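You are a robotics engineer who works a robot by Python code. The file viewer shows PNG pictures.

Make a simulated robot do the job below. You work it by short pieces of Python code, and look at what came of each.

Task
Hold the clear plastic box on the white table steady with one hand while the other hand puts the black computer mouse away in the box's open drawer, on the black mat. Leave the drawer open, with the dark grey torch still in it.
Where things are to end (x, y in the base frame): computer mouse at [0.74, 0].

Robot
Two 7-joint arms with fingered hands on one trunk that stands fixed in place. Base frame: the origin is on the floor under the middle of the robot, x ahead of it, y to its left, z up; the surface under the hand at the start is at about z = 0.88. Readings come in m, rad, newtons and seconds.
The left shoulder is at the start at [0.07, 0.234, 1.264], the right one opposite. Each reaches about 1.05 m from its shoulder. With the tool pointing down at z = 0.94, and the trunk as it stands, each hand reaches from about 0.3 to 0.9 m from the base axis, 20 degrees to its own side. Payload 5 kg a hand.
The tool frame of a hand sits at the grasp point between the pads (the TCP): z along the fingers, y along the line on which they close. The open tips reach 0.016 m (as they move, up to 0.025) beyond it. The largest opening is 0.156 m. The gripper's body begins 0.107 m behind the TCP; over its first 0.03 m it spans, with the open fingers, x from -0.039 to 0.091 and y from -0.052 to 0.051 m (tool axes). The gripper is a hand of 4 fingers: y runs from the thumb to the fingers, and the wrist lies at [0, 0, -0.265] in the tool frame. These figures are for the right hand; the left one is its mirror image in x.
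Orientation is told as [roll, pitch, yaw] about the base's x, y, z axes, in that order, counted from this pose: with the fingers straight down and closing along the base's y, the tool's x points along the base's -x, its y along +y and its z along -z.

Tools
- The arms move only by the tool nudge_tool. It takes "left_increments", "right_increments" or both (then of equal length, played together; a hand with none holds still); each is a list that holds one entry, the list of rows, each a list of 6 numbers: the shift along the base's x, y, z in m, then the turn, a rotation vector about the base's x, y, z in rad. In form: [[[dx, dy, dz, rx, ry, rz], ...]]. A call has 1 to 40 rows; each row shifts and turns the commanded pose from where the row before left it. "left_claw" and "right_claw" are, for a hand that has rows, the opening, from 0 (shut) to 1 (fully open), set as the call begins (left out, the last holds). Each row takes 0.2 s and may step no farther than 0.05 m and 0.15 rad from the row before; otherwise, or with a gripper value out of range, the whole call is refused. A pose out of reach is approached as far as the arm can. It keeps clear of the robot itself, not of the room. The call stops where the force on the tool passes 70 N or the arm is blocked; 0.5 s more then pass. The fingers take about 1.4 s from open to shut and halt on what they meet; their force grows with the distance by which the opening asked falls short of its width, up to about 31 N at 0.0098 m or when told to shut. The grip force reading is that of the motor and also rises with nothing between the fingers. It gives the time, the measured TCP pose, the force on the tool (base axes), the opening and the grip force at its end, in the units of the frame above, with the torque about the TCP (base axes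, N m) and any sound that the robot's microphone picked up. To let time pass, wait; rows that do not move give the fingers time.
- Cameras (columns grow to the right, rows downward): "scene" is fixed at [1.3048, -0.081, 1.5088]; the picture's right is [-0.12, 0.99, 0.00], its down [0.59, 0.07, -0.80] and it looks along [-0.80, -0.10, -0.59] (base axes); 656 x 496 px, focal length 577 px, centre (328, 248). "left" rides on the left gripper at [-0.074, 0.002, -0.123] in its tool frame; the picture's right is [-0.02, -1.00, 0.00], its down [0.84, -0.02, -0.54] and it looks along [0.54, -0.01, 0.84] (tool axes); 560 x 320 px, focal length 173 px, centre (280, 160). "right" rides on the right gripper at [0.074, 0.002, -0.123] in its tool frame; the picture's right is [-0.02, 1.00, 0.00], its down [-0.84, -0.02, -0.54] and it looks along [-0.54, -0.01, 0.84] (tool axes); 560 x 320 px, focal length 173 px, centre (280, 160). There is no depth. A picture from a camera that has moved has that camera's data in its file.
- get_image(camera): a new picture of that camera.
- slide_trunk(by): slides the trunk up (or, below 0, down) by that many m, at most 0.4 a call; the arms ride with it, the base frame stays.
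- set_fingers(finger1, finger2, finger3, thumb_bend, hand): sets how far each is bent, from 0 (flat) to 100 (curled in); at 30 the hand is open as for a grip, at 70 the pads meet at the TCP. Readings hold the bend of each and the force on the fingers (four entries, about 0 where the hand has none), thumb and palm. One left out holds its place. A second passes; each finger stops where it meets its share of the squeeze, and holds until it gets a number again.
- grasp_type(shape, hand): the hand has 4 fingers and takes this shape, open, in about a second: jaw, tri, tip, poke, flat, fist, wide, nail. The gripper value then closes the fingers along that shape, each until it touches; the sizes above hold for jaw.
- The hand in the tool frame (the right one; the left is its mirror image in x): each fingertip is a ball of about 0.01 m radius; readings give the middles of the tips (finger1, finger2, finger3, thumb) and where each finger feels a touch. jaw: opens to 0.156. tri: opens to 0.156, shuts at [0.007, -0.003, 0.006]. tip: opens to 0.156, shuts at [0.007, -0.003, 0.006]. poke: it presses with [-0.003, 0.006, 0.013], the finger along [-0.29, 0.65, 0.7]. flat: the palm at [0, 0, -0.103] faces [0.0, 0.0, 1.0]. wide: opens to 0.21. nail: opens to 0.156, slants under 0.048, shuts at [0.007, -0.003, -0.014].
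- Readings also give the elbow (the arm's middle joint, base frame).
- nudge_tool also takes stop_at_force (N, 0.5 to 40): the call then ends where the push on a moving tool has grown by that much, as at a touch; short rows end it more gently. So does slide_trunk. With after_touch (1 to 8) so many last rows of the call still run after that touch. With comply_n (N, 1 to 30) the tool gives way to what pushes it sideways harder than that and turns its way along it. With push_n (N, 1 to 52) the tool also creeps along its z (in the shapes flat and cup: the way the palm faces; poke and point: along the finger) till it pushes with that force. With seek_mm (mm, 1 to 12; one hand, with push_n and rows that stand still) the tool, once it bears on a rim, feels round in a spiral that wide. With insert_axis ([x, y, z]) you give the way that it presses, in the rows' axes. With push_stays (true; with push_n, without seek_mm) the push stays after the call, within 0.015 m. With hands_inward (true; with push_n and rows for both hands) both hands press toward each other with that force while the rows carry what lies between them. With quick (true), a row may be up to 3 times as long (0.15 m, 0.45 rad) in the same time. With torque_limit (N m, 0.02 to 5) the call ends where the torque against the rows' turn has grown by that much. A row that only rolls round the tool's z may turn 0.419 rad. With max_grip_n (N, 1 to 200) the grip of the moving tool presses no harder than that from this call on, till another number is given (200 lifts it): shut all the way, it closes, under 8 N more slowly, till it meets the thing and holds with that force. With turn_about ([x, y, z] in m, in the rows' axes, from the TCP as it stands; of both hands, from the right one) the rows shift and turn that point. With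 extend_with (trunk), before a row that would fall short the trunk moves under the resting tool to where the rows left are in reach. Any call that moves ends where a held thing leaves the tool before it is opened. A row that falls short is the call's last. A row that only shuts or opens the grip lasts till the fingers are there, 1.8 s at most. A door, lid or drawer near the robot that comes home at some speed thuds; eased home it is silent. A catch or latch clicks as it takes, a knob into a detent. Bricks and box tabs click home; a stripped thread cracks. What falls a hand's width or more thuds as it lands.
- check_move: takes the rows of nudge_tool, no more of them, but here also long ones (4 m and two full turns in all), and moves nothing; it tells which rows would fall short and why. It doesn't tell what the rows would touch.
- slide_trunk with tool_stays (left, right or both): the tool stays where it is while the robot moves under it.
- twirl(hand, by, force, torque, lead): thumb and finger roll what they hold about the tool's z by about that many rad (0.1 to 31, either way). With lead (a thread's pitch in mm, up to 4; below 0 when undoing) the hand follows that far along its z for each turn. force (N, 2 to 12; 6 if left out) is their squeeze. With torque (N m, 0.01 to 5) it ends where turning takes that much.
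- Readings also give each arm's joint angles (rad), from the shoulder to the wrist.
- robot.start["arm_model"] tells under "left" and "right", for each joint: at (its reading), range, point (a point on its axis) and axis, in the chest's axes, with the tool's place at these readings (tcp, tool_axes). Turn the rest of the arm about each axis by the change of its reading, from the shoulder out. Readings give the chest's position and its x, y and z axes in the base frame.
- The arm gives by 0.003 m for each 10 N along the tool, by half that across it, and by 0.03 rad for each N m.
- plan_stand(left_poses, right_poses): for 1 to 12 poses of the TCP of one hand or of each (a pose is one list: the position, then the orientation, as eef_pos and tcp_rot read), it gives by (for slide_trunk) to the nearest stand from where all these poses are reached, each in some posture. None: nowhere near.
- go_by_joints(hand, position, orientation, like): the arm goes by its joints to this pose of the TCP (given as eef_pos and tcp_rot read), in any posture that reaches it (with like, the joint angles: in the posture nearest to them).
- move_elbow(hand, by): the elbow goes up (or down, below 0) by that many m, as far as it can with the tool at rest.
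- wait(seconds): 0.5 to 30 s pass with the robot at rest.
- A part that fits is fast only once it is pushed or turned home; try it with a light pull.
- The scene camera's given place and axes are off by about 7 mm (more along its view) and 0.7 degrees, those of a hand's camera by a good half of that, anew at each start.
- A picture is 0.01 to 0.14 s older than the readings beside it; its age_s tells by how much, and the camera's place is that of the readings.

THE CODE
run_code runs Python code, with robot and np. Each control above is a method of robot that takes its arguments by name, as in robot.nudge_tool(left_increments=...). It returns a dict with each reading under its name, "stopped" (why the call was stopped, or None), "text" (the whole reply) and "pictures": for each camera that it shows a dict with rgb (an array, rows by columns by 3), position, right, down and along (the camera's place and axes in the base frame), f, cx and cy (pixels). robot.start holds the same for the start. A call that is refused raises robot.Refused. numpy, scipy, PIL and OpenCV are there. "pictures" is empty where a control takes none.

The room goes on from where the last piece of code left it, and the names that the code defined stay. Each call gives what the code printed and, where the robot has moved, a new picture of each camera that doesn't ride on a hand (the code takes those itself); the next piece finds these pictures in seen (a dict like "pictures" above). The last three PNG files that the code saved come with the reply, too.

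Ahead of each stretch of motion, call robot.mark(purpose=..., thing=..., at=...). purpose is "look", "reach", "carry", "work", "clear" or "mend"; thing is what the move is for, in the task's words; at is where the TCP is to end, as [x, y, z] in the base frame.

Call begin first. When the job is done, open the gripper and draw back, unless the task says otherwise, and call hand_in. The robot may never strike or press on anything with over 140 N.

Request:
begin()

```text
The code runs in /workdir/runs/start0.
time: 0.0
left_eef_pos: [0.6379, 0.1818, 1.0822]
left_tcp_rot: [-0.001, 0.001, 0.0]
left_ft_force: [0.2, -0.3, -0.1]
left_moment: [0.01, -0.01, 0.01]
left_gripper_width: 0.1559
left_grip_force: 0.0
left_shape: jaw
left_bend: [30.0, 30.0, 30.0, 30.0]
left_finger forces: [0.0, 0.0, 0.0, 0.1, 0.0, 0.0]
left_fingertips: [[-0.0224, 0.0875, 0.0062], [0.0218, 0.0874, 0.0062], [0.022, -0.0882, 0.0062], [-0.0223, -0.0878, 0.0063]]
left_joint angles: [1.463, 0.798, -1.234, 1.487, -1.67, 1.822, -0.906]
left_elbow: [0.3367, 0.4632, 1.246]
right_eef_pos: [0.5676, -0.4757, 1.0995]
right_tcp_rot: [0.0, -0.001, 0.001]
right_ft_force: [-0.6, 0.2, 0.6]
right_moment: [0.01, -0.05, -0.02]
right_gripper_width: 0.1558
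right_grip_force: 0.0
right_shape: jaw
right_bend: [30.0, 30.0, 30.0, 30.0]
right_finger forces: [0.0, 0.0, 0.0, 0.1, 0.0, 0.1]
right_fingertips: [[0.0216, 0.0871, 0.0067], [-0.0221, 0.088, 0.006], [-0.0212, -0.0867, 0.0063], [0.0228, -0.0874, 0.0057]]
right_joint angles: [0.962, 1.297, -0.611, 1.546, -1.747, 1.932, 1.712]
right_elbow: [0.1782, -0.5656, 1.2235]
trunk travel left (down, up): [-0.65, 0.29]
chest position: [-0.0001, 0.0004, 1.2657]
chest axes: [[1.0, 0.0, -0.0002], [0.0, 1.0, 0.0001], [0.0002, -0.0001, 1.0]]
at 0 s; pictures: scene
```

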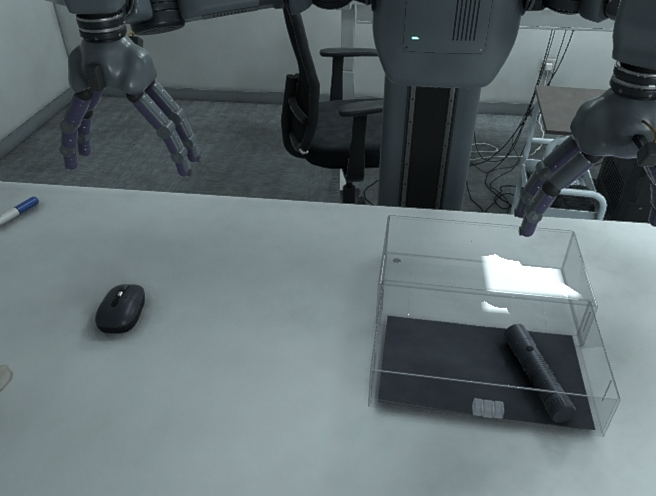

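```python
from PIL import Image
import cv2
P={}
for c in ['scene','left','right']:
    r=robot.get_image(camera=c)
    p=r['pictures'][c]; P[c]=p
    print(c,{k:v for k,v in p.items() if k!='rgb'})
    im=Image.fromarray(p['rgb']); im=im.resize((im.width*2,im.height*2),Image.LANCZOS); im.save(c+'.png')
print(robot.start.keys())
print(robot.start['arm_model'])
```

```text
scene {'position': array([ 1.3048, -0.081 ,  1.5088]), 'right': array([-0.1239,  0.9923,  0.    ]), 'down': array([ 0.5893,  0.0736, -0.8046]), 'along': array([-0.7984, -0.0997, -0.5939]), 'f': 577.3, 'cx': 328.0, 'cy': 248.0, 'age_s': 0.028}
left {'position': array([0.711 , 0.1856, 1.2042]), 'right': array([ 0.0251, -0.9997,  0.0011]), 'down': array([-0.8381, -0.0205,  0.545 ]), 'along': array([-0.5448, -0.0145, -0.8384]), 'f': 173.1, 'cx': 280.0, 'cy': 160.0, 'age_s': 0.021}
right {'position': array([ 0.494 , -0.4736,  1.2249]), 'right': array([0.0229, 0.9997, 0.0013]), 'down': array([ 0.838 , -0.0199,  0.5454]), 'along': array([ 0.5453, -0.0113, -0.8382]), 'f': 173.1, 'cx': 280.0, 'cy': 160.0, 'age_s': 0.021}
dict_keys(['stopped', 'text', 'time', 'left_eef_pos', 'left_tcp_rot', 'left_ft_force', 'left_moment', 'left_gripper_width', 'left_grip_force', 'left_shape', 'left_bend', 'left_finger forces', 'left_fingertips', 'left_joint angles', 'left_elbow', 'right_eef_pos', 'right_tcp_rot', 'right_ft_force', 'right_moment', 'right_gripper_width', 'right_grip_force', 'right_shape', 'right_bend', 'right_finger forces', 'right_fingertips', 'right_joint angles', 'right_elbow', 'trunk travel left (down, up)', 'chest position', 'chest axes', 'pictures', 'arm_model'])
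{'left': {'at': [1.46241, 0.79762, -1.23395, 1.4872, -1.67063, 1.82177, -0.906], 'range': [[-1.15192, 2.96706], [-0.40143, 2.56563], [-2.56563, 2.56563], [0.03491, 2.51327], [-2.86234, 2.86234], [-2.00713, 2.00713], [-3.00197, 3.00197]], 'point': [[0.0698, 0.1571, 0.0001], [0.0698, 0.2337, 0.0001], [0.143, 0.3092, -0.0079], [0.337, 0.4636, -0.0181], [0.4609, 0.408, 0.0124], [0.6383, 0.183, 0.0838], [0.6383, 0.183, 0.0288]], 'axis': [[0.0, -1.0, 0.0001], [0.108, 0.0001, 0.9942], [-0.6944, -0.7156, 0.0755], [0.1332, -0.231, -0.9638], [-0.7627, 0.5971, -0.2485], [0.6164, 0.7874, -0.0001], [0.0, 0.0002, 1.0]], 'slides': [False, False, False, False, False, False, False], 'tcp': [0.6383, 0.183, -0.1808], 'tool_axes': [[-1.0, -0.0006, 0.0], [-0.0006, 1.0, -0.0002], [0.0, -0.0002, -1.0]]}, 'right': {'at': [0.9622, 1.29661, -0.61052, 1.54601, -1.74638, 1.93138, 1.71164], 'range': [[-1.15192, 2.96706], [-0.40143, 2.56563], [-2.56563, 2.56563], [0.03491, 2.51327], [-2.86234, 2.86234], [-2.00713, 2.00713], [-3.00197, 3.00197]], 'point': [[0.0698, -0.1569, 0.0001], [0.0698, -0.2335, 0.0001], [0.0932, -0.3349, -0.0162], [0.1781, -0.5666, -0.0425], [0.3099, -0.5806, -0.0002], [0.5666, -0.4757, 0.1012], [0.5666, -0.4757, 0.0462]], 'axis': [[0.0, -1.0, 0.0001], [-0.5716, -0.0001, -0.8205], [0.2221, -0.9627, -0.1547], [-0.3195, -0.2217, 0.9213], [0.9264, 0.1313, 0.3529], [-0.1404, 0.9901, 0.0], [0.0001, 0.0, -1.0]], 'slides': [False, False, False, False, False, False, False], 'tcp': [0.5666, -0.4757, -0.1634], 'tool_axes': [[-1.0, 0.0, -0.0001], [0.0, 1.0, 0.0], [0.0001, 0.0, -1.0]]}}
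at 0 s; pictures: scene.png, left.png, right.png
```

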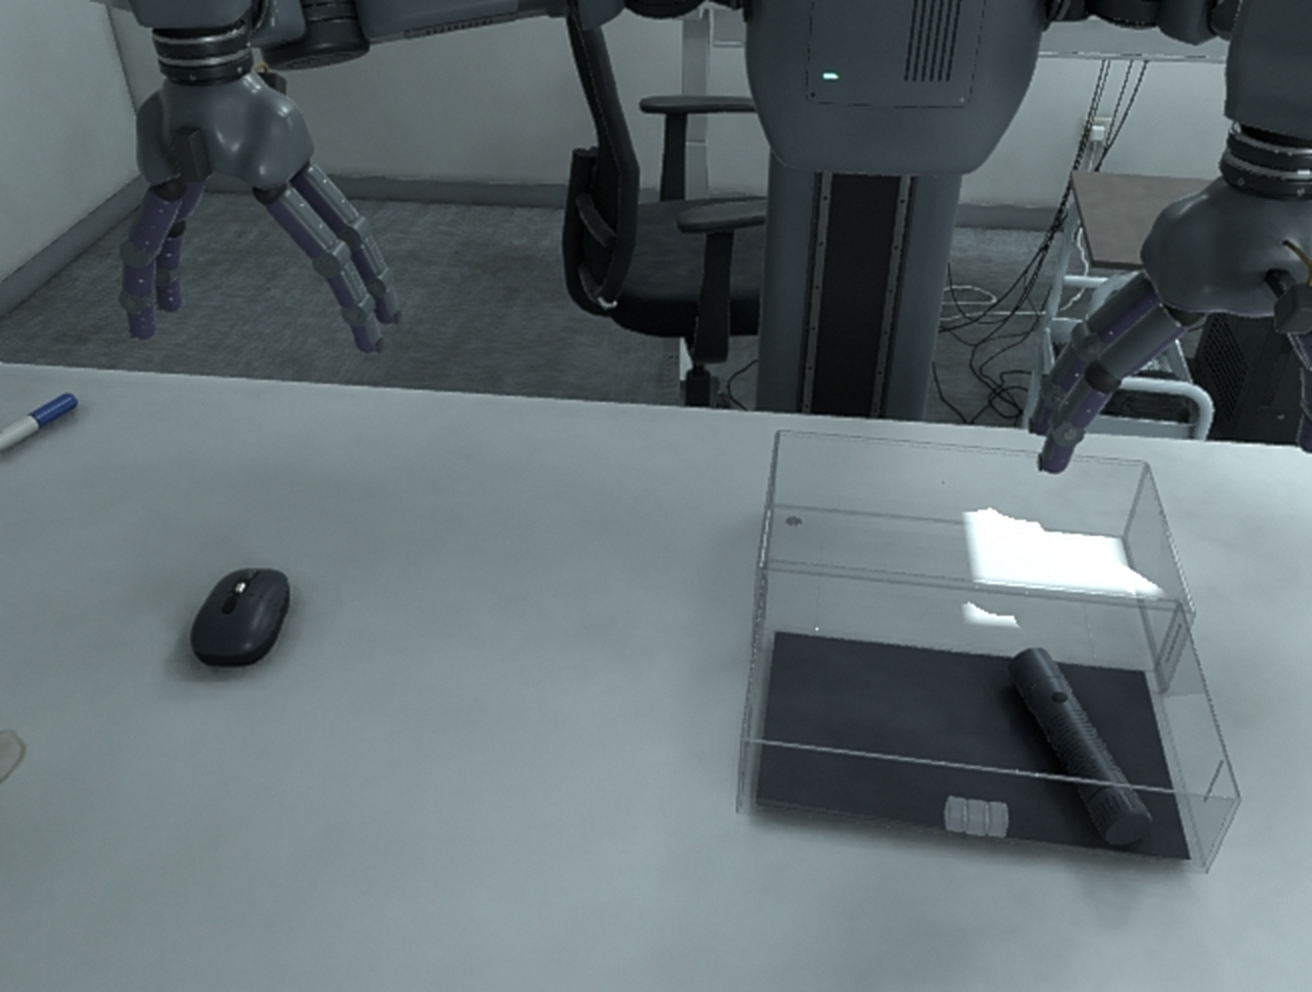

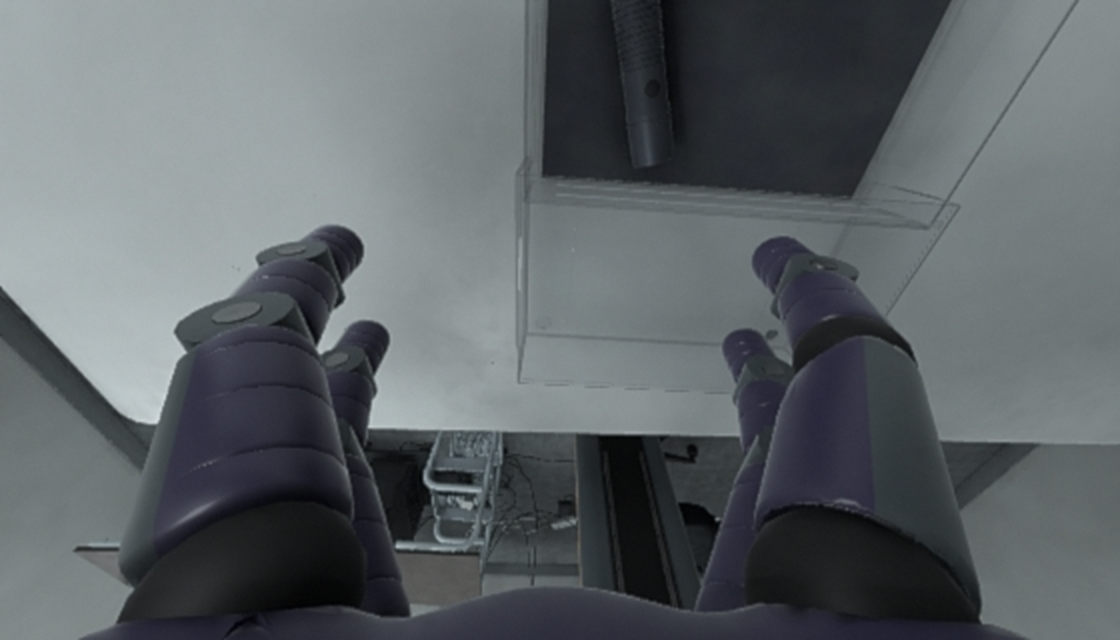

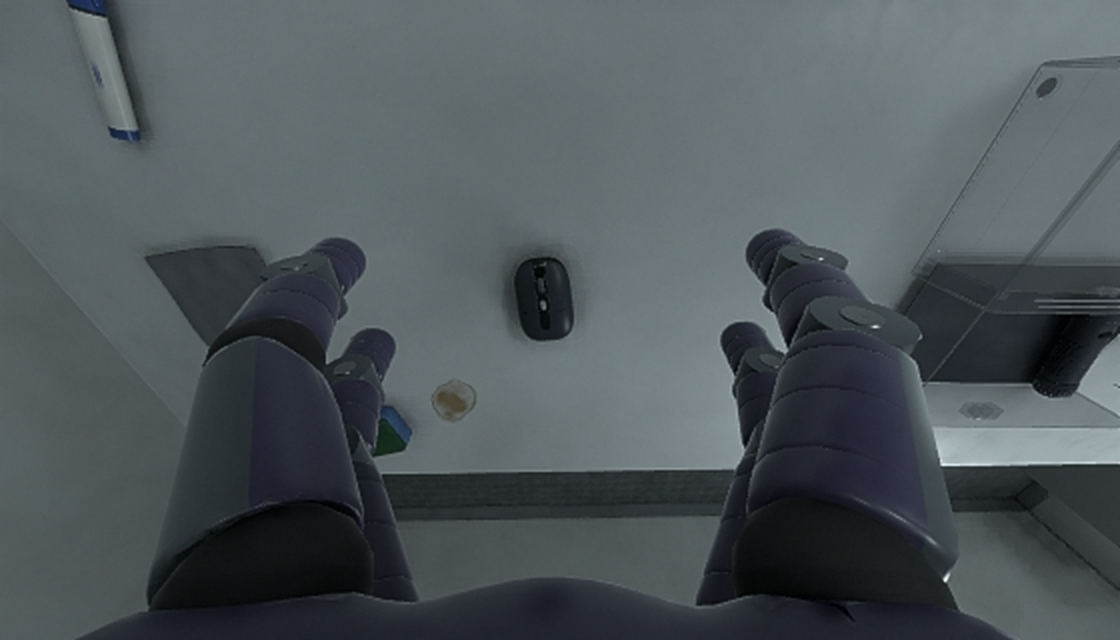

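```python
def crop(p,x0,y0,x1,y1,s,name,gamma=1.0,step=10):
    a=p['rgb'][y0:y1,x0:x1].astype(np.float32)/255
    a=(np.clip(a,0,1)**gamma*255).astype(np.uint8)
    a=cv2.resize(a,None,fx=s,fy=s,interpolation=cv2.INTER_CUBIC)
    a=np.ascontiguousarray(a)
    for x in range((x0//step+1)*step,x1,step):
        X=int((x-x0+0.5)*s); cv2.line(a,(X,0),(X,6),(255,255,0),1)
        if x%(2*step)==0: cv2.putText(a,str(x),(X-12,18),0,0.4,(255,255,0),1)
    for y in range((y0//step+1)*step,y1,step):
        Y=int((y-y0+0.5)*s); cv2.line(a,(0,Y),(6,Y),(255,255,0),1)
        if y%(2*step)==0: cv2.putText(a,str(y),(8,Y+4),0,0.4,(255,255,0),1)
    Image.fromarray(a).save(name)
def ray(p,u,v):
    d=np.array(p['along'])+np.array(p['right'])*(u-p['cx'])/p['f']+np.array(p['down'])*(v-p['cy'])/p['f']
    return np.array(p['position']),d/np.linalg.norm(d)
def onz(p,u,v,z):
    o,d=ray(p,u,v); return o+d*(z-o[2])/d[2]
def proj(p,X):
    d=np.array(X)-p['position']; z=d@p['along']
    return np.array([p['cx']+p['f']*(d@p['right'])/z,p['cy']+p['f']*(d@p['down'])/z])
def tri(obs):
    A=np.zeros((3,3));b=np.zeros(3)
    for p,u,v in obs:
        o,d=ray(p,u,v);M=np.eye(3)-np.outer(d,d);A+=M;b+=M@o
    X=np.linalg.solve(A,b)
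    return X,[np.round(proj(p,X)-[u,v],1) for p,u,v in obs]
crop(P['scene'],350,195,640,450,5,'a.png',0.8)
crop(P['left'],240,0,560,210,4,'b.png',0.8)
crop(P['right'],420,10,560,230,5,'c.png',0.8)
```

```text
at 0 s; pictures: a.png, b.png, c.png
```

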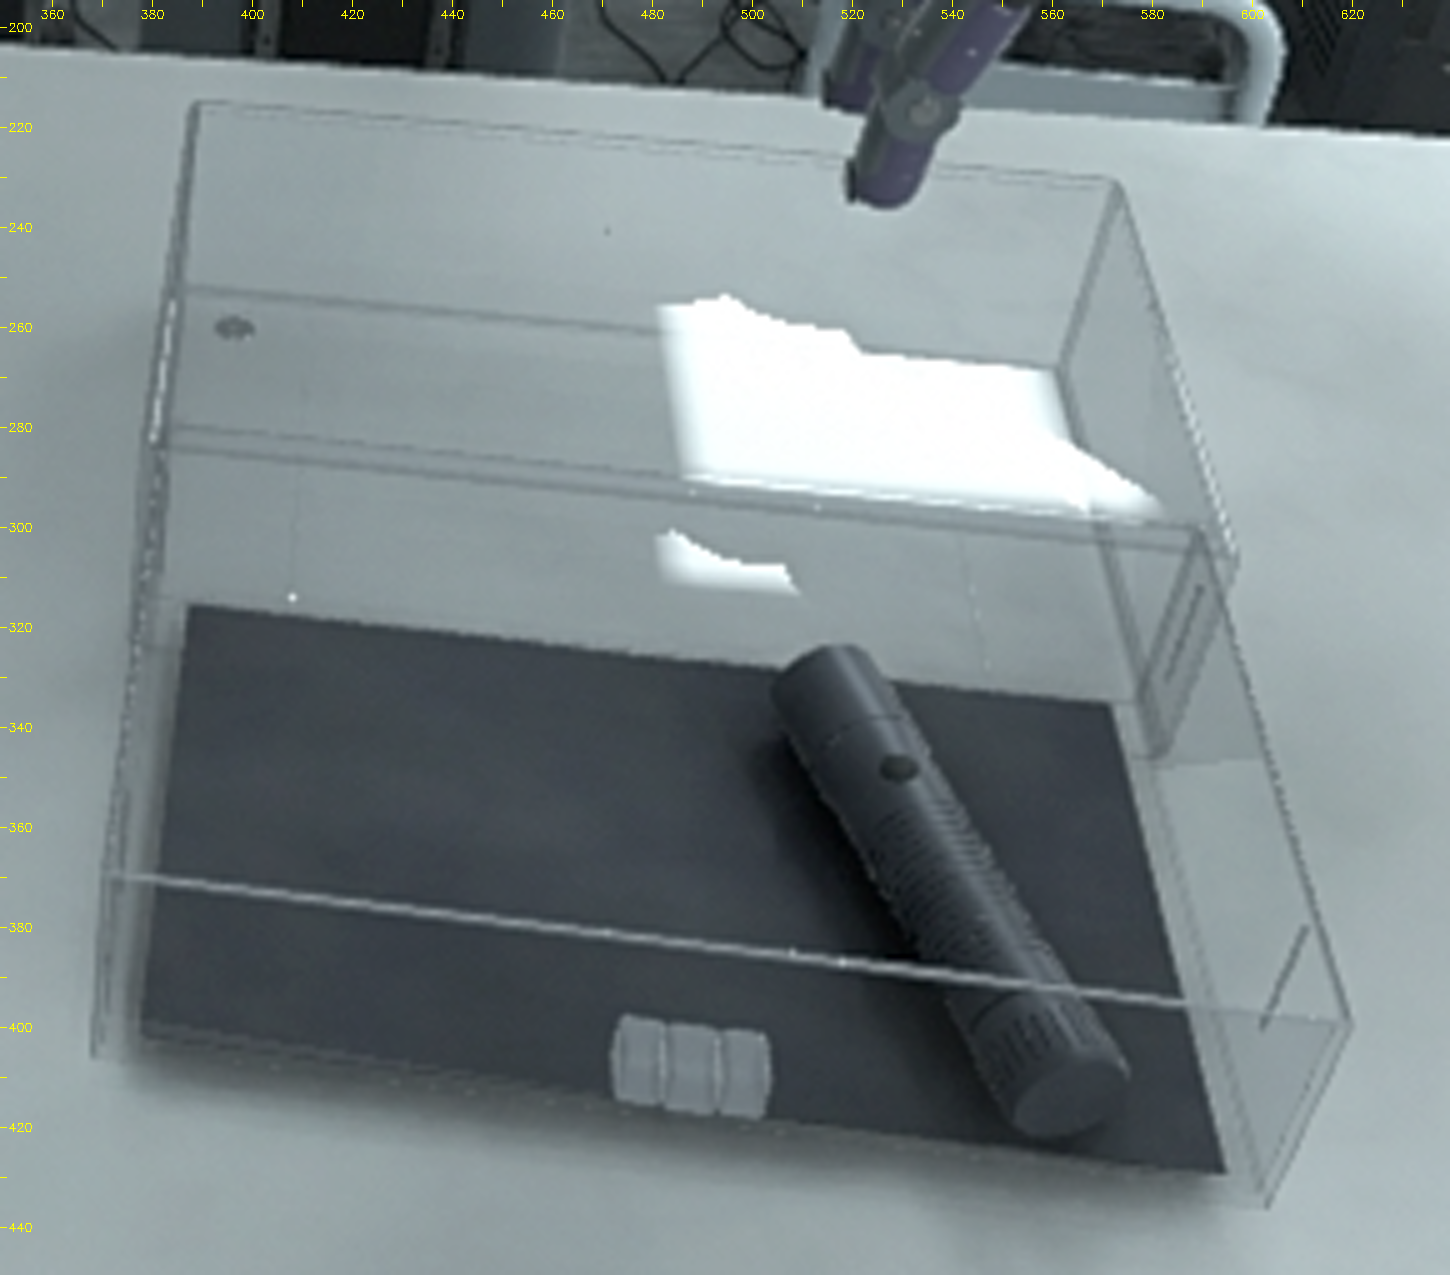

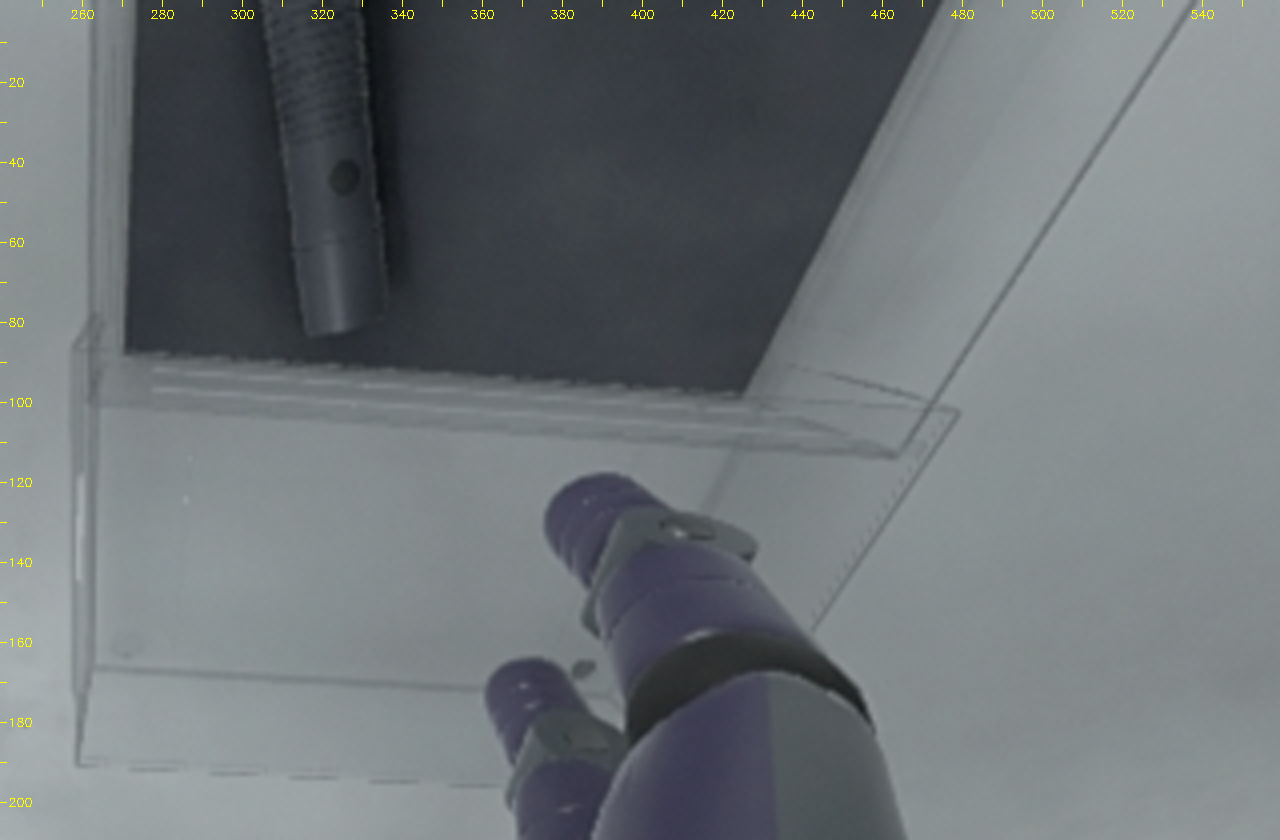

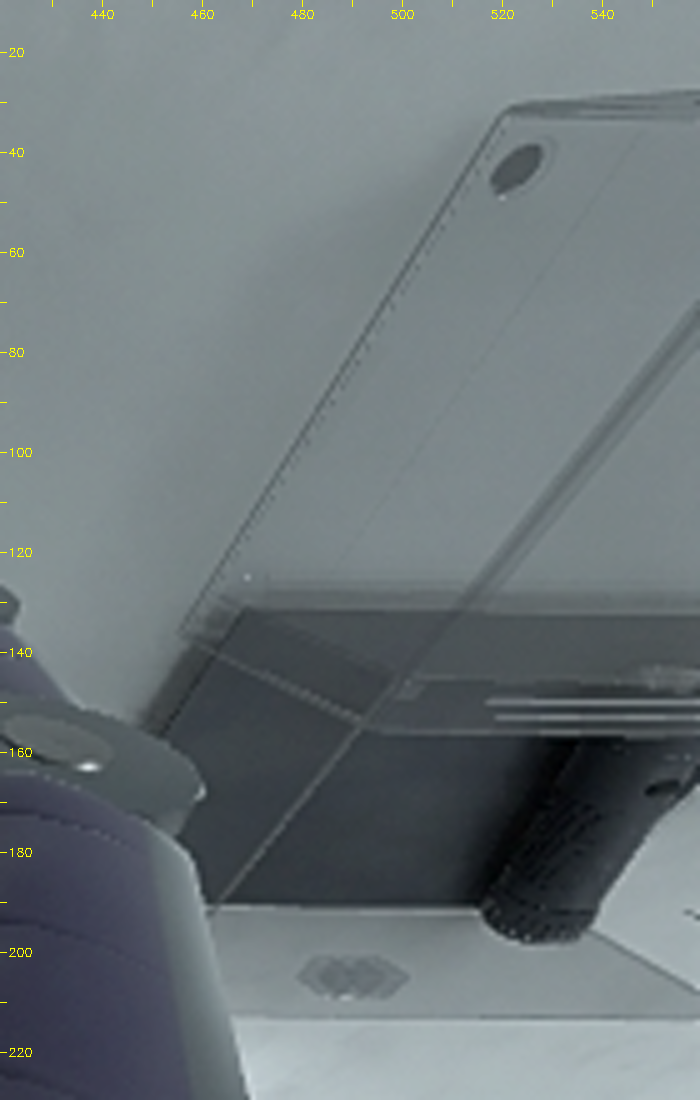

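```python
S,L,R=P['scene'],P['left'],P['right']
np.set_printoptions(precision=4,suppress=True)
pts={
'mat rear right':[(S,387.3,315.3),(L,425.5,98.3),(R,468.5,131)],
'mat rear left':[(S,571.6,335.3),(L,270.5,87.5)],
'foot':[(S,396,260),(L,385,166.5),(R,523,43.3)],
'top rear left':[(S,573,230.5),(L,258.7,191)],
'top front right':[(S,379,284),(L,479,102),(R,493,155.5)],
'top front left':[(S,597.3,306),(L,257.5,86)],
'drawer rear top left':[(S,589,300),(L,262.5,100)],
'drawer rear top right':[(S,383,280),(L,464,113.5),(R,502,145)],
'torch button':[(S,529.2,348),(L,325.5,43.5),(R,552,167)],
'knob':[(S,487.5,408),(R,490,205)],
}
for k,o in pts.items(): print(k,*tri(o))
for k,(u,v) in {'mat FR':(378,401.5),'mat FL':(594.7,429),'mat RR':(387.3,315.3),'mat RL':(571.6,335.3),'drawer bot FR':(368,406),'drawer bot FL':(603,436)}.items(): print(k,onz(S,u,v,0.888))
for k,(u,v) in {'dr top FR':(370.5,368.5),'dr top FL':(620,399)}.items(): print(k,[onz(S,u,v,z) for z in (0.94,0.95,0.96)])
crop(S,80,270,160,345,10,'a.png',0.6,5)
crop(R,240,115,305,185,12,'b.png',0.6,5)
```

```text
mat rear right [ 0.6446 -0.0748  0.8899] [array([-2.5,  3.3]), array([ 1.9, -1.2]), array([ 5.5, -2.1])]
mat rear left [0.6553 0.2    0.8988] [array([-0.3, -0.1]), array([-0.3, -0.1])]
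foot [ 0.4915 -0.0631  0.8811] [array([-0.9,  3.3]), array([ 1.6, -0.8]), array([ 8.4, -4.6])]
top rear left [0.4976 0.2167 0.9788] [array([0.6, 0.5]), array([0.5, 0.5])]
top front right [ 0.6586 -0.0904  0.9636] [array([-2.4,  3.3]), array([ 3.7, -2.3]), array([ 6.7, -2.4])]
top front left [0.6701 0.2133 0.9717] [array([-0.6, -0.2]), array([-0.6, -0.3])]
drawer rear top left [0.6518 0.208  0.966 ] [array([-0.6, -0.2]), array([-0.5, -0.2])]
drawer rear top right [ 0.6409 -0.084   0.9589] [array([-1.6,  2.3]), array([ 2.8, -2. ]), array([ 5.5, -2.3])]
torch button [0.7202 0.1218 0.9208] [array([-2.7,  4.1]), array([ 1.8, -2.8]), array([ 7.5, -1.5])]
knob [0.8347 0.0521 0.9265] [array([-4.3,  4.2]), array([4.6, 0.2])]
mat FR [ 0.8034 -0.0765  0.888 ]
mat FL [0.8126 0.1991 0.888 ]
mat RR [ 0.6346 -0.0712  0.888 ]
mat RL [0.6441 0.2054 0.888 ]
drawer bot FR [ 0.8124 -0.0892  0.888 ]
drawer bot FL [0.8221 0.2069 0.888 ]
dr top FR [array([ 0.7937, -0.0894,  0.94  ]), array([ 0.8027, -0.0893,  0.95  ]), array([ 0.8117, -0.0891,  0.96  ])]
dr top FL [array([0.8049, 0.217 , 0.94  ]), array([0.8137, 0.2118, 0.95  ]), array([0.8225, 0.2066, 0.96  ])]
at 0 s; pictures: a.png, b.png
```

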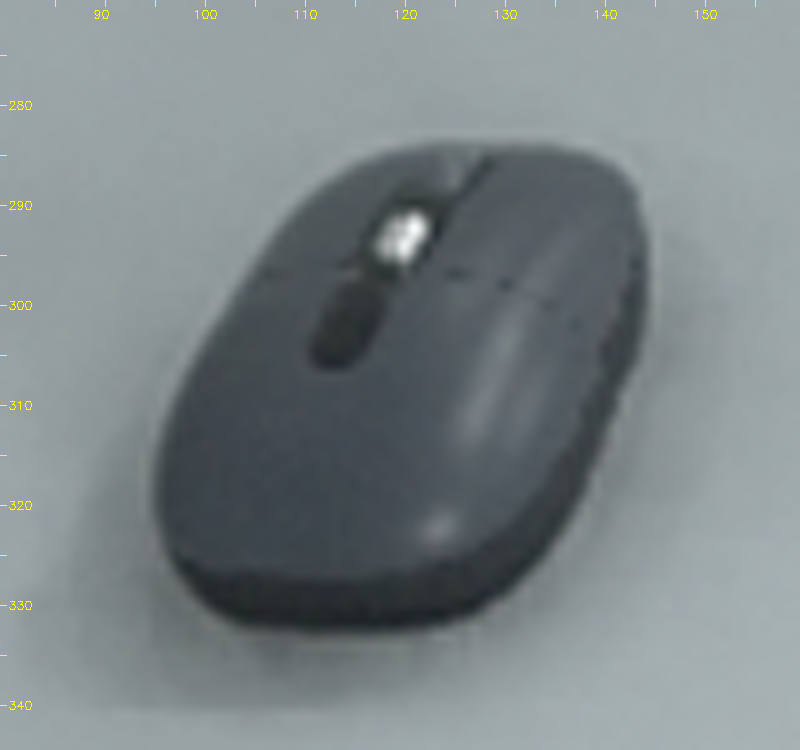

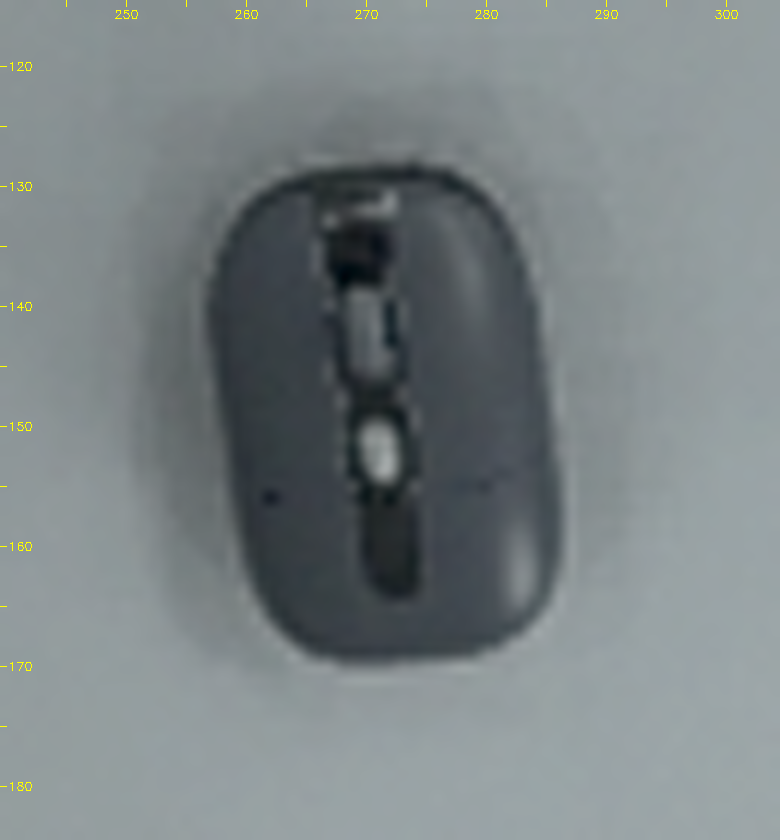

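```python
from scipy.spatial.transform import Rotation as Rot
R0=np.diag([-1.,1,-1])
def toolR(rpy): return Rot.from_euler('xyz',rpy).as_matrix()@R0
def tips(r,h):
    return np.array(r[h+'_eef_pos'])+np.array(r[h+'_fingertips'])@toolR(r[h+'_tcp_rot']).T
st=robot.start
for h in ['left','right']:
    T=tips(st,h); print(h,T)
    print('scene',[proj(S,t) for t in T]); print('own',[proj(P[h],t) for t in T])
def crop_pts(p,x0,y0,x1,y1,s,name,X,rad=0.01,gamma=0.7):
    crop(p,x0,y0,x1,y1,s,name,gamma,10)
    a=np.array(Image.open(name))
    for x in X:
        u,v=proj(p,x); rr=rad*p['f']/((x-p['position'])@p['along'])
        cv2.circle(a,(int((u-x0+.5)*s),int((v-y0+.5)*s)),int(rr*s),(255,0,0),1)
    Image.fromarray(a).save(name)
crop_pts(S,50,110,220,190,7,'a.png',tips(st,'right'))
crop_pts(S,500,170,656,250,7,'b.png',tips(st,'left'))
crop_pts(R,140,100,420,210,5,'c.png',tips(st,'right'))
```

```text
left [[0.6603 0.2693 1.0759]
 [0.6161 0.2692 1.0759]
 [0.6159 0.0936 1.0761]
 [0.6602 0.094  1.076 ]]
scene [array([662.9383, 243.5284]), array([651.6563, 224.2234]), array([517.0761, 215.1133]), array([522.0335, 233.6658])]
own [array([170.0799, 122.3434]), array([185.6986, 168.678 ]), array([376.4497, 172.7078]), array([394.3217, 127.757 ])]
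right [[ 0.5459 -0.3886  1.0928]
 [ 0.5896 -0.3877  1.0935]
 [ 0.5889 -0.5624  1.0932]
 [ 0.5449 -0.5631  1.0938]]
scene [array([189.9999, 159.7241]), array([181.1889, 173.204 ]), array([ 68.8163, 166.082 ]), array([ 81.8643, 152.3213])]
own [array([387.7615, 122.0929]), array([374.3522, 167.2598]), array([187.9431, 170.0487]), array([169.5261, 126.191 ])]
at 0 s; pictures: a.png, b.png, c.png
```

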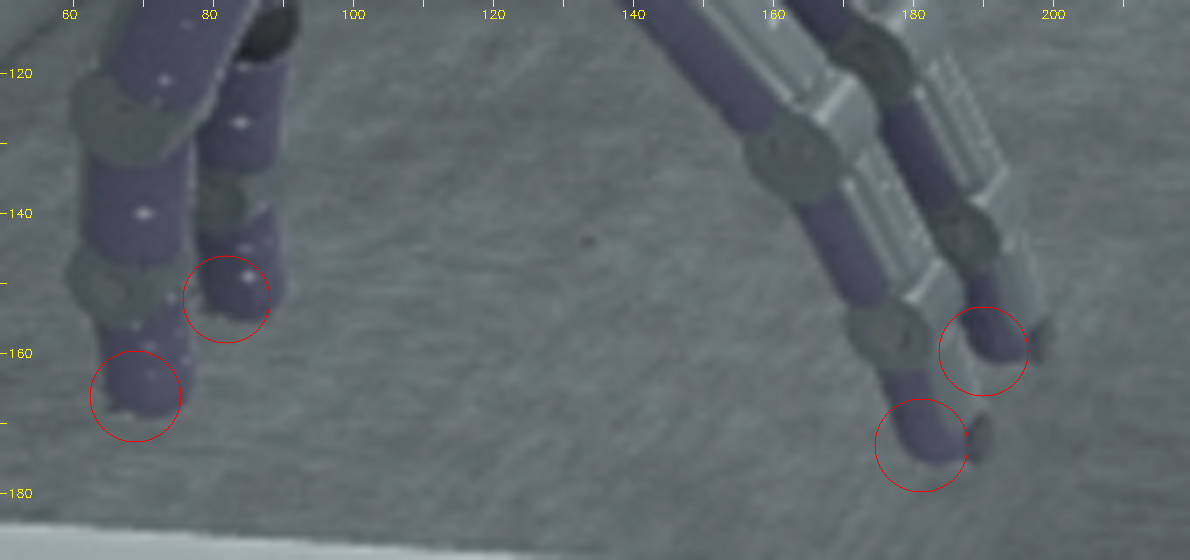

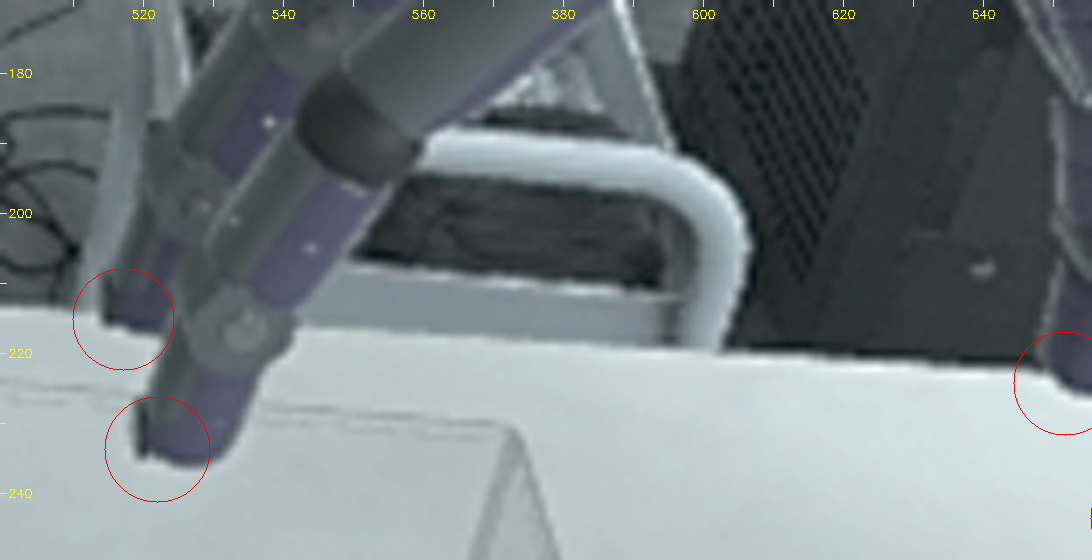

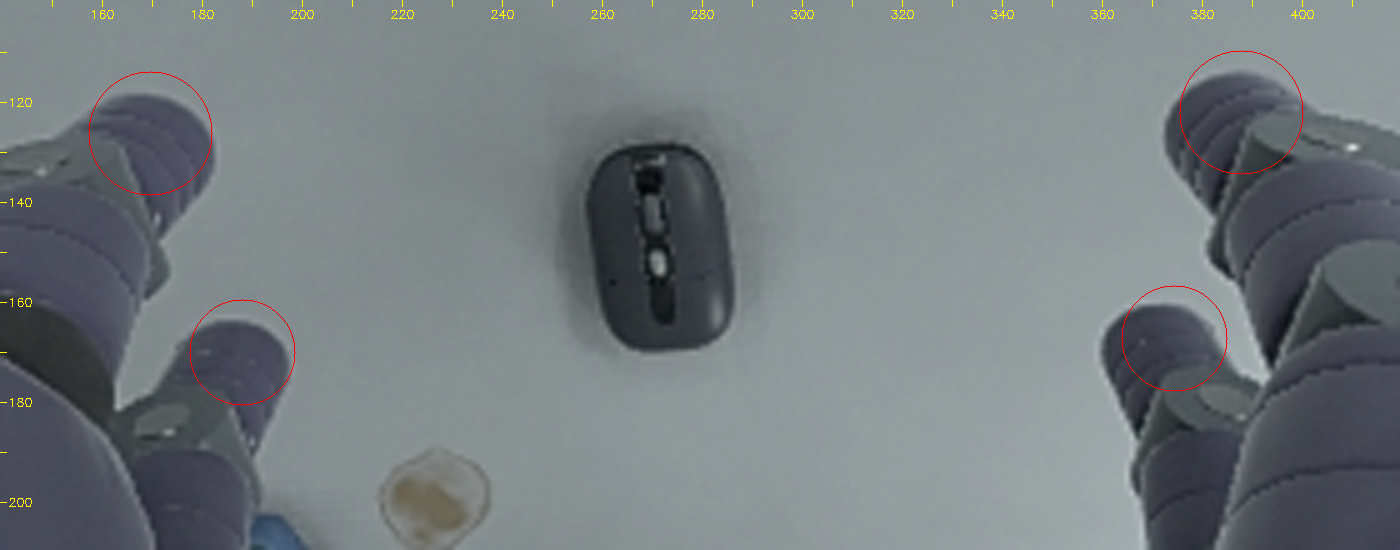

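```python
from scipy.optimize import least_squares
def adj(p,x):
    # x: translation (cam axes), rotation (cam axes)
    M=np.array([p['right'],p['down'],p['along']]).T
    q=dict(p); q['position']=np.array(p['position'])+M@x[:3]
    M2=M@Rot.from_rotvec(x[3:6]).as_matrix()
    q['right'],q['down'],q['along']=M2.T
    return q
obs={
'mat RR':[('S',387.3,315.3),('L',425.5,98.3),('R',468.5,131)],
'mat RL':[('S',571.6,335.3),('L',270.5,87.5)],
'foot':[('S',396,260),('L',385,166.5),('R',523,43.3)],
'top rear left':[('S',573,230.5),('L',258.7,191)],
'top front right':[('S',379,284),('L',479,102),('R',493,155.5)],
'top front left':[('S',597.3,306),('L',257.5,86)],
'drawer rear top left':[('S',589,300),('L',262.5,100)],
'drawer rear top right':[('S',383,280),('L',464,113.5),('R',502,145)],
'torch button':[('S',529.2,348),('L',325.5,43.5),('R',552,167)],
'knob':[('S',487.5,408),('R',490,205)],
'mouse btn':[('S',119.7,293),('R',271,152)],
'mouse slot':[('S',113,305.5),('R',272.3,163.5)],
}
TR,TL=tips(st,'right'),tips(st,'left')
known=[('S',TR[0],192.8,155.7),('S',TR[1],184,169.3),('S',TR[2],71,162.5),('S',TR[3],84.3,149),('S',TL[3],526.5,229),('S',TL[2],521,210.7),
('R',TR[0],386,126),('R',TR[1],372,171),('R',TR[2],187,174),('R',TR[3],169.5,130.5)]
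C0={'S':S,'L':L,'R':R}
keys=list(obs)
X0=np.array([tri([(C0[c],u,v) for c,u,v in obs[k]])[0] for k in keys])
def res(x):
    C={c:adj(C0[c],x[6*i:6*i+6]) for i,c in enumerate('SLR')}
    X=x[18:].reshape(-1,3); r=[]
    for k,Xk in zip(keys,X):
        for c,u,v in obs[k]: r+=list((proj(C[c],Xk)-[u,v])/0.8)
    for c,Xk,u,v in known: r+=list((proj(C[c],Xk)-[u,v])/(1.0 if c=='S' else 3))
    r+=list(x[0:3]/[.005,.005,.008])+list(x[3:6]/.009)
    for i in (6,12): r+=list(x[i:i+3]/.003)+list(x[i+3:i+6]/.007)
    r.append((X[0,2]-X[1,2])/.001); r.append((X[3,2]-X[4,2])/.001); r.append((X[3,2]-X[5,2])/.001)
    return np.array(r)
sol=least_squares(res,np.r_[np.zeros(18),X0.ravel()],loss='soft_l1')
cx=sol.x[:18].reshape(3,6);print(cx, sol.cost)
C={c:adj(C0[c],cx[i]) for i,c in enumerate('SLR')}
for k,Xk in zip(keys,sol.x[18:].reshape(-1,3)): print(k,Xk,[np.round(proj(C[c],Xk)-[u,v],1) for c,u,v in obs[k]])
for c,Xk,u,v in known: print(c,proj(C[c],Xk)-[u,v])
```

```text
[[-0.003   0.0011  0.0017 -0.0056 -0.0022  0.0028]
 [ 0.0017 -0.0012 -0.0003  0.0008  0.0045 -0.0031]
 [-0.0002 -0.0029 -0.0007  0.0031  0.0086 -0.0029]] 5.167369290414634
mat RR [ 0.6445 -0.0767  0.888 ] [array([-0.3,  0.1]), array([-0.2,  0.2]), array([0.2, 0.4])]
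mat RL [0.6546 0.1974 0.8881] [array([-0. ,  0.1]), array([0. , 0.1])]
foot [ 0.4906 -0.0662  0.8786] [array([ 0.4, -0. ]), array([ 0.3, -0.1]), array([-0.1, -0.2])]
top rear left [0.4844 0.2167 0.9615] [array([-0.1, -0. ]), array([-0.1, -0. ])]
top front right [ 0.6582 -0.0922  0.9615] [array([-0.2,  0.1]), array([ 0.1, -0.3]), array([ 0.4, -0.3])]
top front left [0.6693 0.2112 0.9616] [array([0. , 0.1]), array([0. , 0.1])]
drawer rear top left [0.6504 0.2058 0.9556] [array([-0.1, -0. ]), array([-0.1, -0. ])]
drawer rear top right [ 0.6403 -0.0859  0.9573] [array([ 0.6, -1.2]), array([-0.1, -0.1]), array([-0.8,  0.1])]
torch button [0.7189 0.1206 0.9182] [array([0. , 0.3]), array([0.2, 0.1]), array([ 0.2, -0.1])]
knob [0.8318 0.0528 0.9225] [array([-0.,  0.]), array([ 0., -0.])]
mouse btn [ 0.6714 -0.4927  0.9136] [array([-0.1, -0. ]), array([ 0.2, -0.1])]
mouse slot [ 0.7001 -0.491   0.9136] [array([-0.2, -0. ]), array([ 0.2, -0.1])]
S [-0.1255  0.2538]
S [-0.0263  0.1653]
S [0.3943 0.191 ]
S [ 0.0252 -0.1125]
S [-0.3005  0.0007]
S [ 0.083  -0.2618]
R [-0.5874  0.9818]
R [0.1912 0.1235]
R [-0.4807 -0.561 ]
R [-1.1877 -0.4337]
at 0 s; pictures: none, as the robot has not moved
```

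```python
Sc,Lc,Rc=C['S'],C['L'],C['R']
def mask(p,box,thr):
    x0,y0,x1,y1=box
    g=p['rgb'].astype(np.float32).mean(2)
    s=8
    g=cv2.resize(g[y0:y1,x0:x1],None,fx=s,fy=s,interpolation=cv2.INTER_CUBIC)
    m=(g<thr).astype(np.uint8)
    cs,_=cv2.findContours(m,cv2.RETR_EXTERNAL,cv2.CHAIN_APPROX_NONE)
    c=max(cs,key=cv2.contourArea); h=cv2.convexHull(c)[:,0,:]
    return (h+0.5)/s-0.5+[x0,y0]
print(S['rgb'][300,90],S['rgb'][300,110],R['rgb'][150,250],R['rgb'][150,265])
hS=mask(S,(80,270,160,345),85); hR=mask(R,(240,115,305,185),72)
for z in (0.88,0.89,0.9):
    for p,h in ((Sc,hS),(Rc,hR)):
        W=np.array([onz(p,u,v,z)[:2] for u,v in h])
        print(z,cv2.minAreaRect((W*1000).astype(np.float32)))
# visual hull
from matplotlib.path import Path
gx,gy,gz=np.meshgrid(np.arange(.6,.78,.001),np.arange(-.55,-.43,.001),np.arange(.878,.93,.002),indexing='ij')
G=np.c_[gx.ravel(),gy.ravel(),gz.ravel()]
def projN(p,X):
    d=X-p['position']; z=d@p['along']
    return np.c_[p['cx']+p['f']*(d@p['right'])/z,p['cy']+p['f']*(d@p['down'])/z]
ins=Path(hS).contains_points(projN(Sc,G))&Path(hR).contains_points(projN(Rc,G))
V=G[ins]
for z in np.unique(V[:,2])[::2]:
    W=V[V[:,2]==z]; print(round(z,3),W[:,0].min().round(3),W[:,0].max().round(3),W[:,1].min().round(3),W[:,1].max().round(3),np.round(cv2.minAreaRect((W[:,:2]*1000).astype(np.float32))[2],1))
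for k,(u,v,z) in {'mat FR':(378,401.5,.888),'mat FL':(594.7,429,.888),'drawer bot FR':(368,406,.883),'drawer bot FL':(603,436,.883),'dr top FR':(370.5,368.5,.957),'dr top FL':(620,399,.957),'top rear right':(388.5,214.5,.9615),'torch a':(513,330,.905),'torch b':(563,412,.905)}.items(): print(k,onz(Sc,u,v,z))
```

```text
[102 114 115] [32 38 42] [79 87 89] [21 26 30]
0.88 ((675.2426147460938, -498.9399108886719), (129.54107666015625, 81.00030517578125), 6.926698684692383)
0.88 ((684.0977172851562, -500.7088317871094), (117.29375457763672, 78.97530364990234), 6.208395481109619)
0.89 ((685.2796020507812, -492.3215026855469), (127.47464752197266, 79.7081298828125), 6.926574230194092)
0.89 ((678.4871215820312, -499.9233093261719), (113.88275146484375, 76.67863464355469), 6.208437442779541)
0.9 ((695.316650390625, -485.7030334472656), (125.40823364257812, 78.41602325439453), 6.9266886711120605)
0.9 ((672.8765869140625, -499.13775634765625), (110.47181701660156, 74.38196563720703), 6.208482265472412)
Traceback (most recent call last):
  File "code6", line 19, in <module>
    from matplotlib.path import Path
ModuleNotFoundError: No module named 'matplotlib'
at 0 s; pictures: none, as the robot has not moved
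```

```python
hS=mask(S,(80,270,160,345),68); hR=mask(R,(240,115,305,185),50)
print(hS.min(0),hS.max(0),hR.min(0),hR.max(0))
def inside(h,uv):
    from scipy.spatial import ConvexHull
    E=ConvexHull(h).equations
    ok=np.ones(len(uv),bool)
    for e in E: ok&=(uv@e[:2]+e[2]<=0)
    return ok
for z in (0.88,0.89,0.9):
    for p,h in ((Sc,hS),(Rc,hR)):
        W=np.array([onz(p,u,v,z)[:2] for u,v in h])
        print(z,cv2.minAreaRect((W*1000).astype(np.float32)))
gx,gy,gz=np.meshgrid(np.arange(.6,.78,.001),np.arange(-.55,-.43,.001),np.arange(.878,.93,.004),indexing='ij')
G=np.c_[gx.ravel(),gy.ravel(),gz.ravel()]
def projN(p,X):
    d=X-p['position']; z=d@p['along']
    return np.c_[p['cx']+p['f']*(d@p['right'])/z,p['cy']+p['f']*(d@p['down'])/z]
ins=inside(hS,projN(Sc,G))&inside(hR,projN(Rc,G))
V=G[ins]
for z in np.unique(V[:,2]):
    W=V[V[:,2]==z]; print(round(z,3),W[:,0].min().round(3),W[:,0].max().round(3),W[:,1].min().round(3),W[:,1].max().round(3),np.round(cv2.minAreaRect((W[:,:2]*1000).astype(np.float32))[2],1))
for k,(u,v,z) in {'mat FR':(378,401.5,.888),'mat FL':(594.7,429,.888),'drawer bot FR':(368,406,.883),'drawer bot FL':(603,436,.883),'dr top FR':(370.5,368.5,.957),'dr top FL':(620,399,.957),'top rear right':(388.5,214.5,.9615),'torch a':(513,330,.905),'torch b':(563,412,.905)}.items(): print(k,onz(Sc,u,v,z))
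```

```text
[ 94.0625 284.1875] [144.3125 337.1875] [256.4375 127.8125] [286.0625 169.6875]
0.88 ((673.0772705078125, -499.7715148925781), (123.1458969116211, 72.22679138183594), 7.0388312339782715)
0.88 ((686.9010009765625, -493.96533203125), (108.19221496582031, 64.15335845947266), 5.089073181152344)
0.89 ((683.1488647460938, -493.1398010253906), (121.18148040771484, 71.07465362548828), 7.038802623748779)
0.89 ((681.2089233398438, -493.3758544921875), (105.04595947265625, 62.287742614746094), 5.088852882385254)
0.9 ((693.2205200195312, -486.50799560546875), (119.21707153320312, 69.92249298095703), 7.038851737976074)
0.9 ((675.516845703125, -492.78643798828125), (101.89960479736328, 60.42205810546875), 5.088843822479248)
0.878 0.634 0.732 -0.526 -0.463 90.0
0.882 0.632 0.735 -0.526 -0.461 5.2
0.886 0.63 0.736 -0.525 -0.461 5.7
0.89 0.629 0.734 -0.525 -0.461 5.2
0.894 0.628 0.731 -0.524 -0.462 4.8
0.898 0.632 0.728 -0.523 -0.462 4.4
0.902 0.637 0.725 -0.52 -0.462 90.0
0.906 0.641 0.722 -0.517 -0.462 90.0
0.91 0.645 0.719 -0.514 -0.462 0.0
0.914 0.65 0.716 -0.512 -0.462 90.0
0.918 0.654 0.713 -0.509 -0.462 90.0
0.922 0.659 0.71 -0.506 -0.463 90.0
0.926 0.663 0.707 -0.503 -0.463 90.0
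0.93 0.667 0.704 -0.5 -0.463 90.0
mat FR [ 0.8107 -0.0815  0.888 ]
mat FL [0.8203 0.1917 0.888 ]
drawer bot FR [ 0.8156 -0.0941  0.883 ]
drawer bot FL [0.8259 0.2017 0.883 ]
dr top FR [ 0.8163 -0.0938  0.957 ]
dr top FL [0.8276 0.2005 0.957 ]
top rear right [ 0.4726 -0.0857  0.9615]
torch a [0.6715 0.1071 0.905 ]
torch b [0.8123 0.1507 0.905 ]
at 0 s; pictures: none, as the robot has not moved
```

```python
def smooth(d,rot=(0,0,0),n=None,vmax=0.04):
    d=np.array(d,float); rot=np.array(rot,float)
    if n is None: n=max(3,int(np.ceil(max(np.linalg.norm(d)*1.57/vmax,np.linalg.norm(rot)*1.57/0.12))))
    s=(1-np.cos(np.linspace(0,np.pi,n+1)))/2
    return [list(np.r_[d,rot]*k) for k in np.diff(s)]
def show(r,h):
    print('t',r['time'],'stopped',r['stopped'])
    for k in ['eef_pos','tcp_rot','ft_force','moment','gripper_width','grip_force','finger forces','fingertips','elbow']: print(' ',h,k,r[h+'_'+k])
# reach checks first (nothing moves)
rp=np.array(st['right_eef_pos'])
a=np.array([.682,-.4935,.905]); b=np.array([.682,-.4935,1.02]); c=np.array([.74,0,1.02]); d=np.array([.74,0,.915])
print(robot.check_move(right_increments=[[list(a-rp)+[0,0,.088],list(b-a)+[0,0,0],list(c-b)+[0,0,-.12],list(d-c)+[0,0,0]]])['text'])
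lp=np.array(st['left_eef_pos']); lt=np.array([.56,.135,.994])
print(robot.check_move(left_increments=[[list(lt-lp)+[0,0,0],[0,0,-.015,0,0,0]]])['text'])
```

```text
every row is in reach
right fingertips at the last pose, as now bent (base frame): [[0.72, 0.088, 0.91], [0.764, 0.086, 0.91], [0.758, -0.088, 0.91], [0.714, -0.086, 0.91]]
every row is in reach
left fingertips at the last pose, as now bent (base frame): [[0.583, 0.224, 0.974], [0.539, 0.224, 0.974], [0.539, 0.048, 0.974], [0.583, 0.048, 0.974]]
at 0 s; pictures: scene
```

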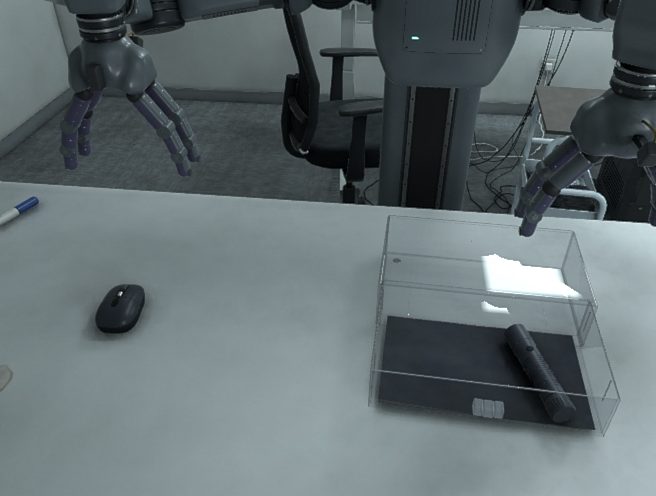

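```python
robot.mark(purpose="reach",thing="clear plastic box",at=[0.56,0.135,0.986])
r=robot.nudge_tool(left_increments=[smooth(lt-lp,n=7)],left_claw=0.5)
show(r,'left'); print(tips(r,'left'))
```

```text
t 1.9 stopped None
  left eef_pos [0.5586, 0.1325, 0.9948]
  left tcp_rot [-0.001, 0.001, 0.0]
  left ft_force [-0.5, 0.2, 1.0]
  left moment [-0.03, 0.0, 0.04]
  left gripper_width 0.0769
  left grip_force 0.2
  left finger forces [0.0, 0.1, 0.0, 0.0, 0.0, 0.1]
  left fingertips [[-0.0223, 0.0478, 0.0061], [0.022, 0.0471, 0.0065], [0.0215, -0.0474, 0.0057], [-0.0223, -0.049, 0.0061]]
  left elbow [0.3198, 0.4782, 1.2107]
[[0.5809 0.1803 0.9886]
 [0.5366 0.1796 0.9883]
 [0.5371 0.0851 0.9892]
 [0.5809 0.0835 0.9887]]
at 2 s; pictures: scene
```

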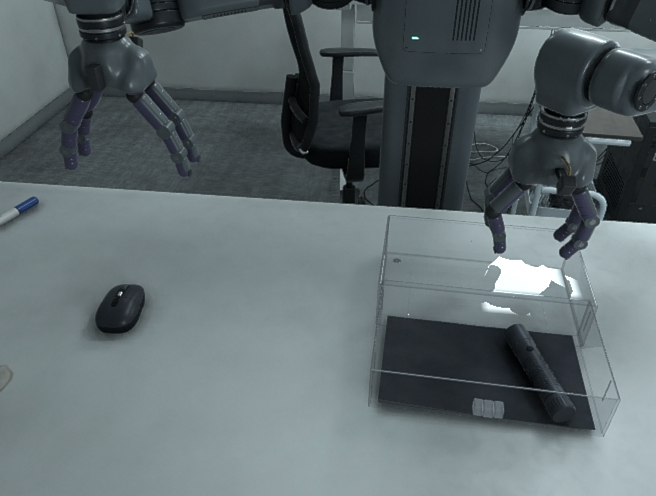

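```python
robot.mark(purpose="work",thing="clear plastic box",at=[0.559,0.133,0.977])
r=robot.nudge_tool(left_increments=[[[0,0,0,0,0,0]]*9],push_n=8,push_stays=True)
print(r['text']); print(tips(r,'left'))
```

```text
time: 4.2
left_eef_pos: [0.5588, 0.1334, 0.9825]
left_tcp_rot: [-0.001, 0.001, 0.0]
left_ft_force: [-0.4, 0.7, 9.6]
left_mean force: [-0.12, 0.5, 4.85]
left_still pressing with: 8
left_moment: [0.12, 0.09, -0.02]
left_gripper_width: 0.0782
left_grip_force: 0.1
left_shape: jaw
left_bend: [50.0, 50.0, 50.0, 50.0]
left_finger forces: [2.9, 2.8, 3.8, 0.0, 0.0, 0.0]
left_fingertips: [[-0.0222, 0.0493, 0.0059], [0.0214, 0.0495, 0.0063], [0.0218, -0.048, 0.0062], [-0.0223, -0.049, 0.0061]]
left_touch: [[-0.022, 0.0502, 0.0172], [0.022, 0.05, 0.0168], [0.0218, -0.0489, 0.0176], -]
left_joint angles: [1.304, 0.857, -1.288, 1.766, -1.726, 1.681, -0.696]
left_elbow: [0.3159, 0.4779, 1.2059]
right_eef_pos: [0.5671, -0.4759, 1.0996]
right_tcp_rot: [0.0, -0.001, 0.001]
right_ft_force: [1.0, -0.3, 0.5]
right_mean force: [0.02, 0.03, 0.11]
right_moment: [-0.01, 0.01, 0.0]
right_gripper_width: 0.1558
right_grip_force: 0.1
right_shape: jaw
right_bend: [30.0, 30.0, 30.0, 30.0]
right_finger forces: [0.0, 0.0, 0.1, 0.0, 0.0, 0.1]
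right_fingertips: [[0.0216, 0.0871, 0.0067], [-0.0221, 0.088, 0.006], [-0.0212, -0.0867, 0.0063], [0.0228, -0.0874, 0.0057]]
right_joint angles: [0.962, 1.297, -0.611, 1.545, -1.747, 1.93, 1.71]
right_elbow: [0.1794, -0.5676, 1.2202]
left joints allow a turn about the tool's z of: [2.269, -3.665]
trunk travel left (down, up): [-0.65, 0.29]
chest position: [-0.0001, 0.0007, 1.2642]
chest axes: [[1.0, 0.0, 0.0005], [0.0, 1.0, 0.0001], [-0.0005, -0.0001, 1.0]]
[[0.581  0.1827 0.9765]
 [0.5374 0.1829 0.9762]
 [0.537  0.0854 0.9764]
 [0.5811 0.0844 0.9764]]
at 4 s; pictures: scene
```

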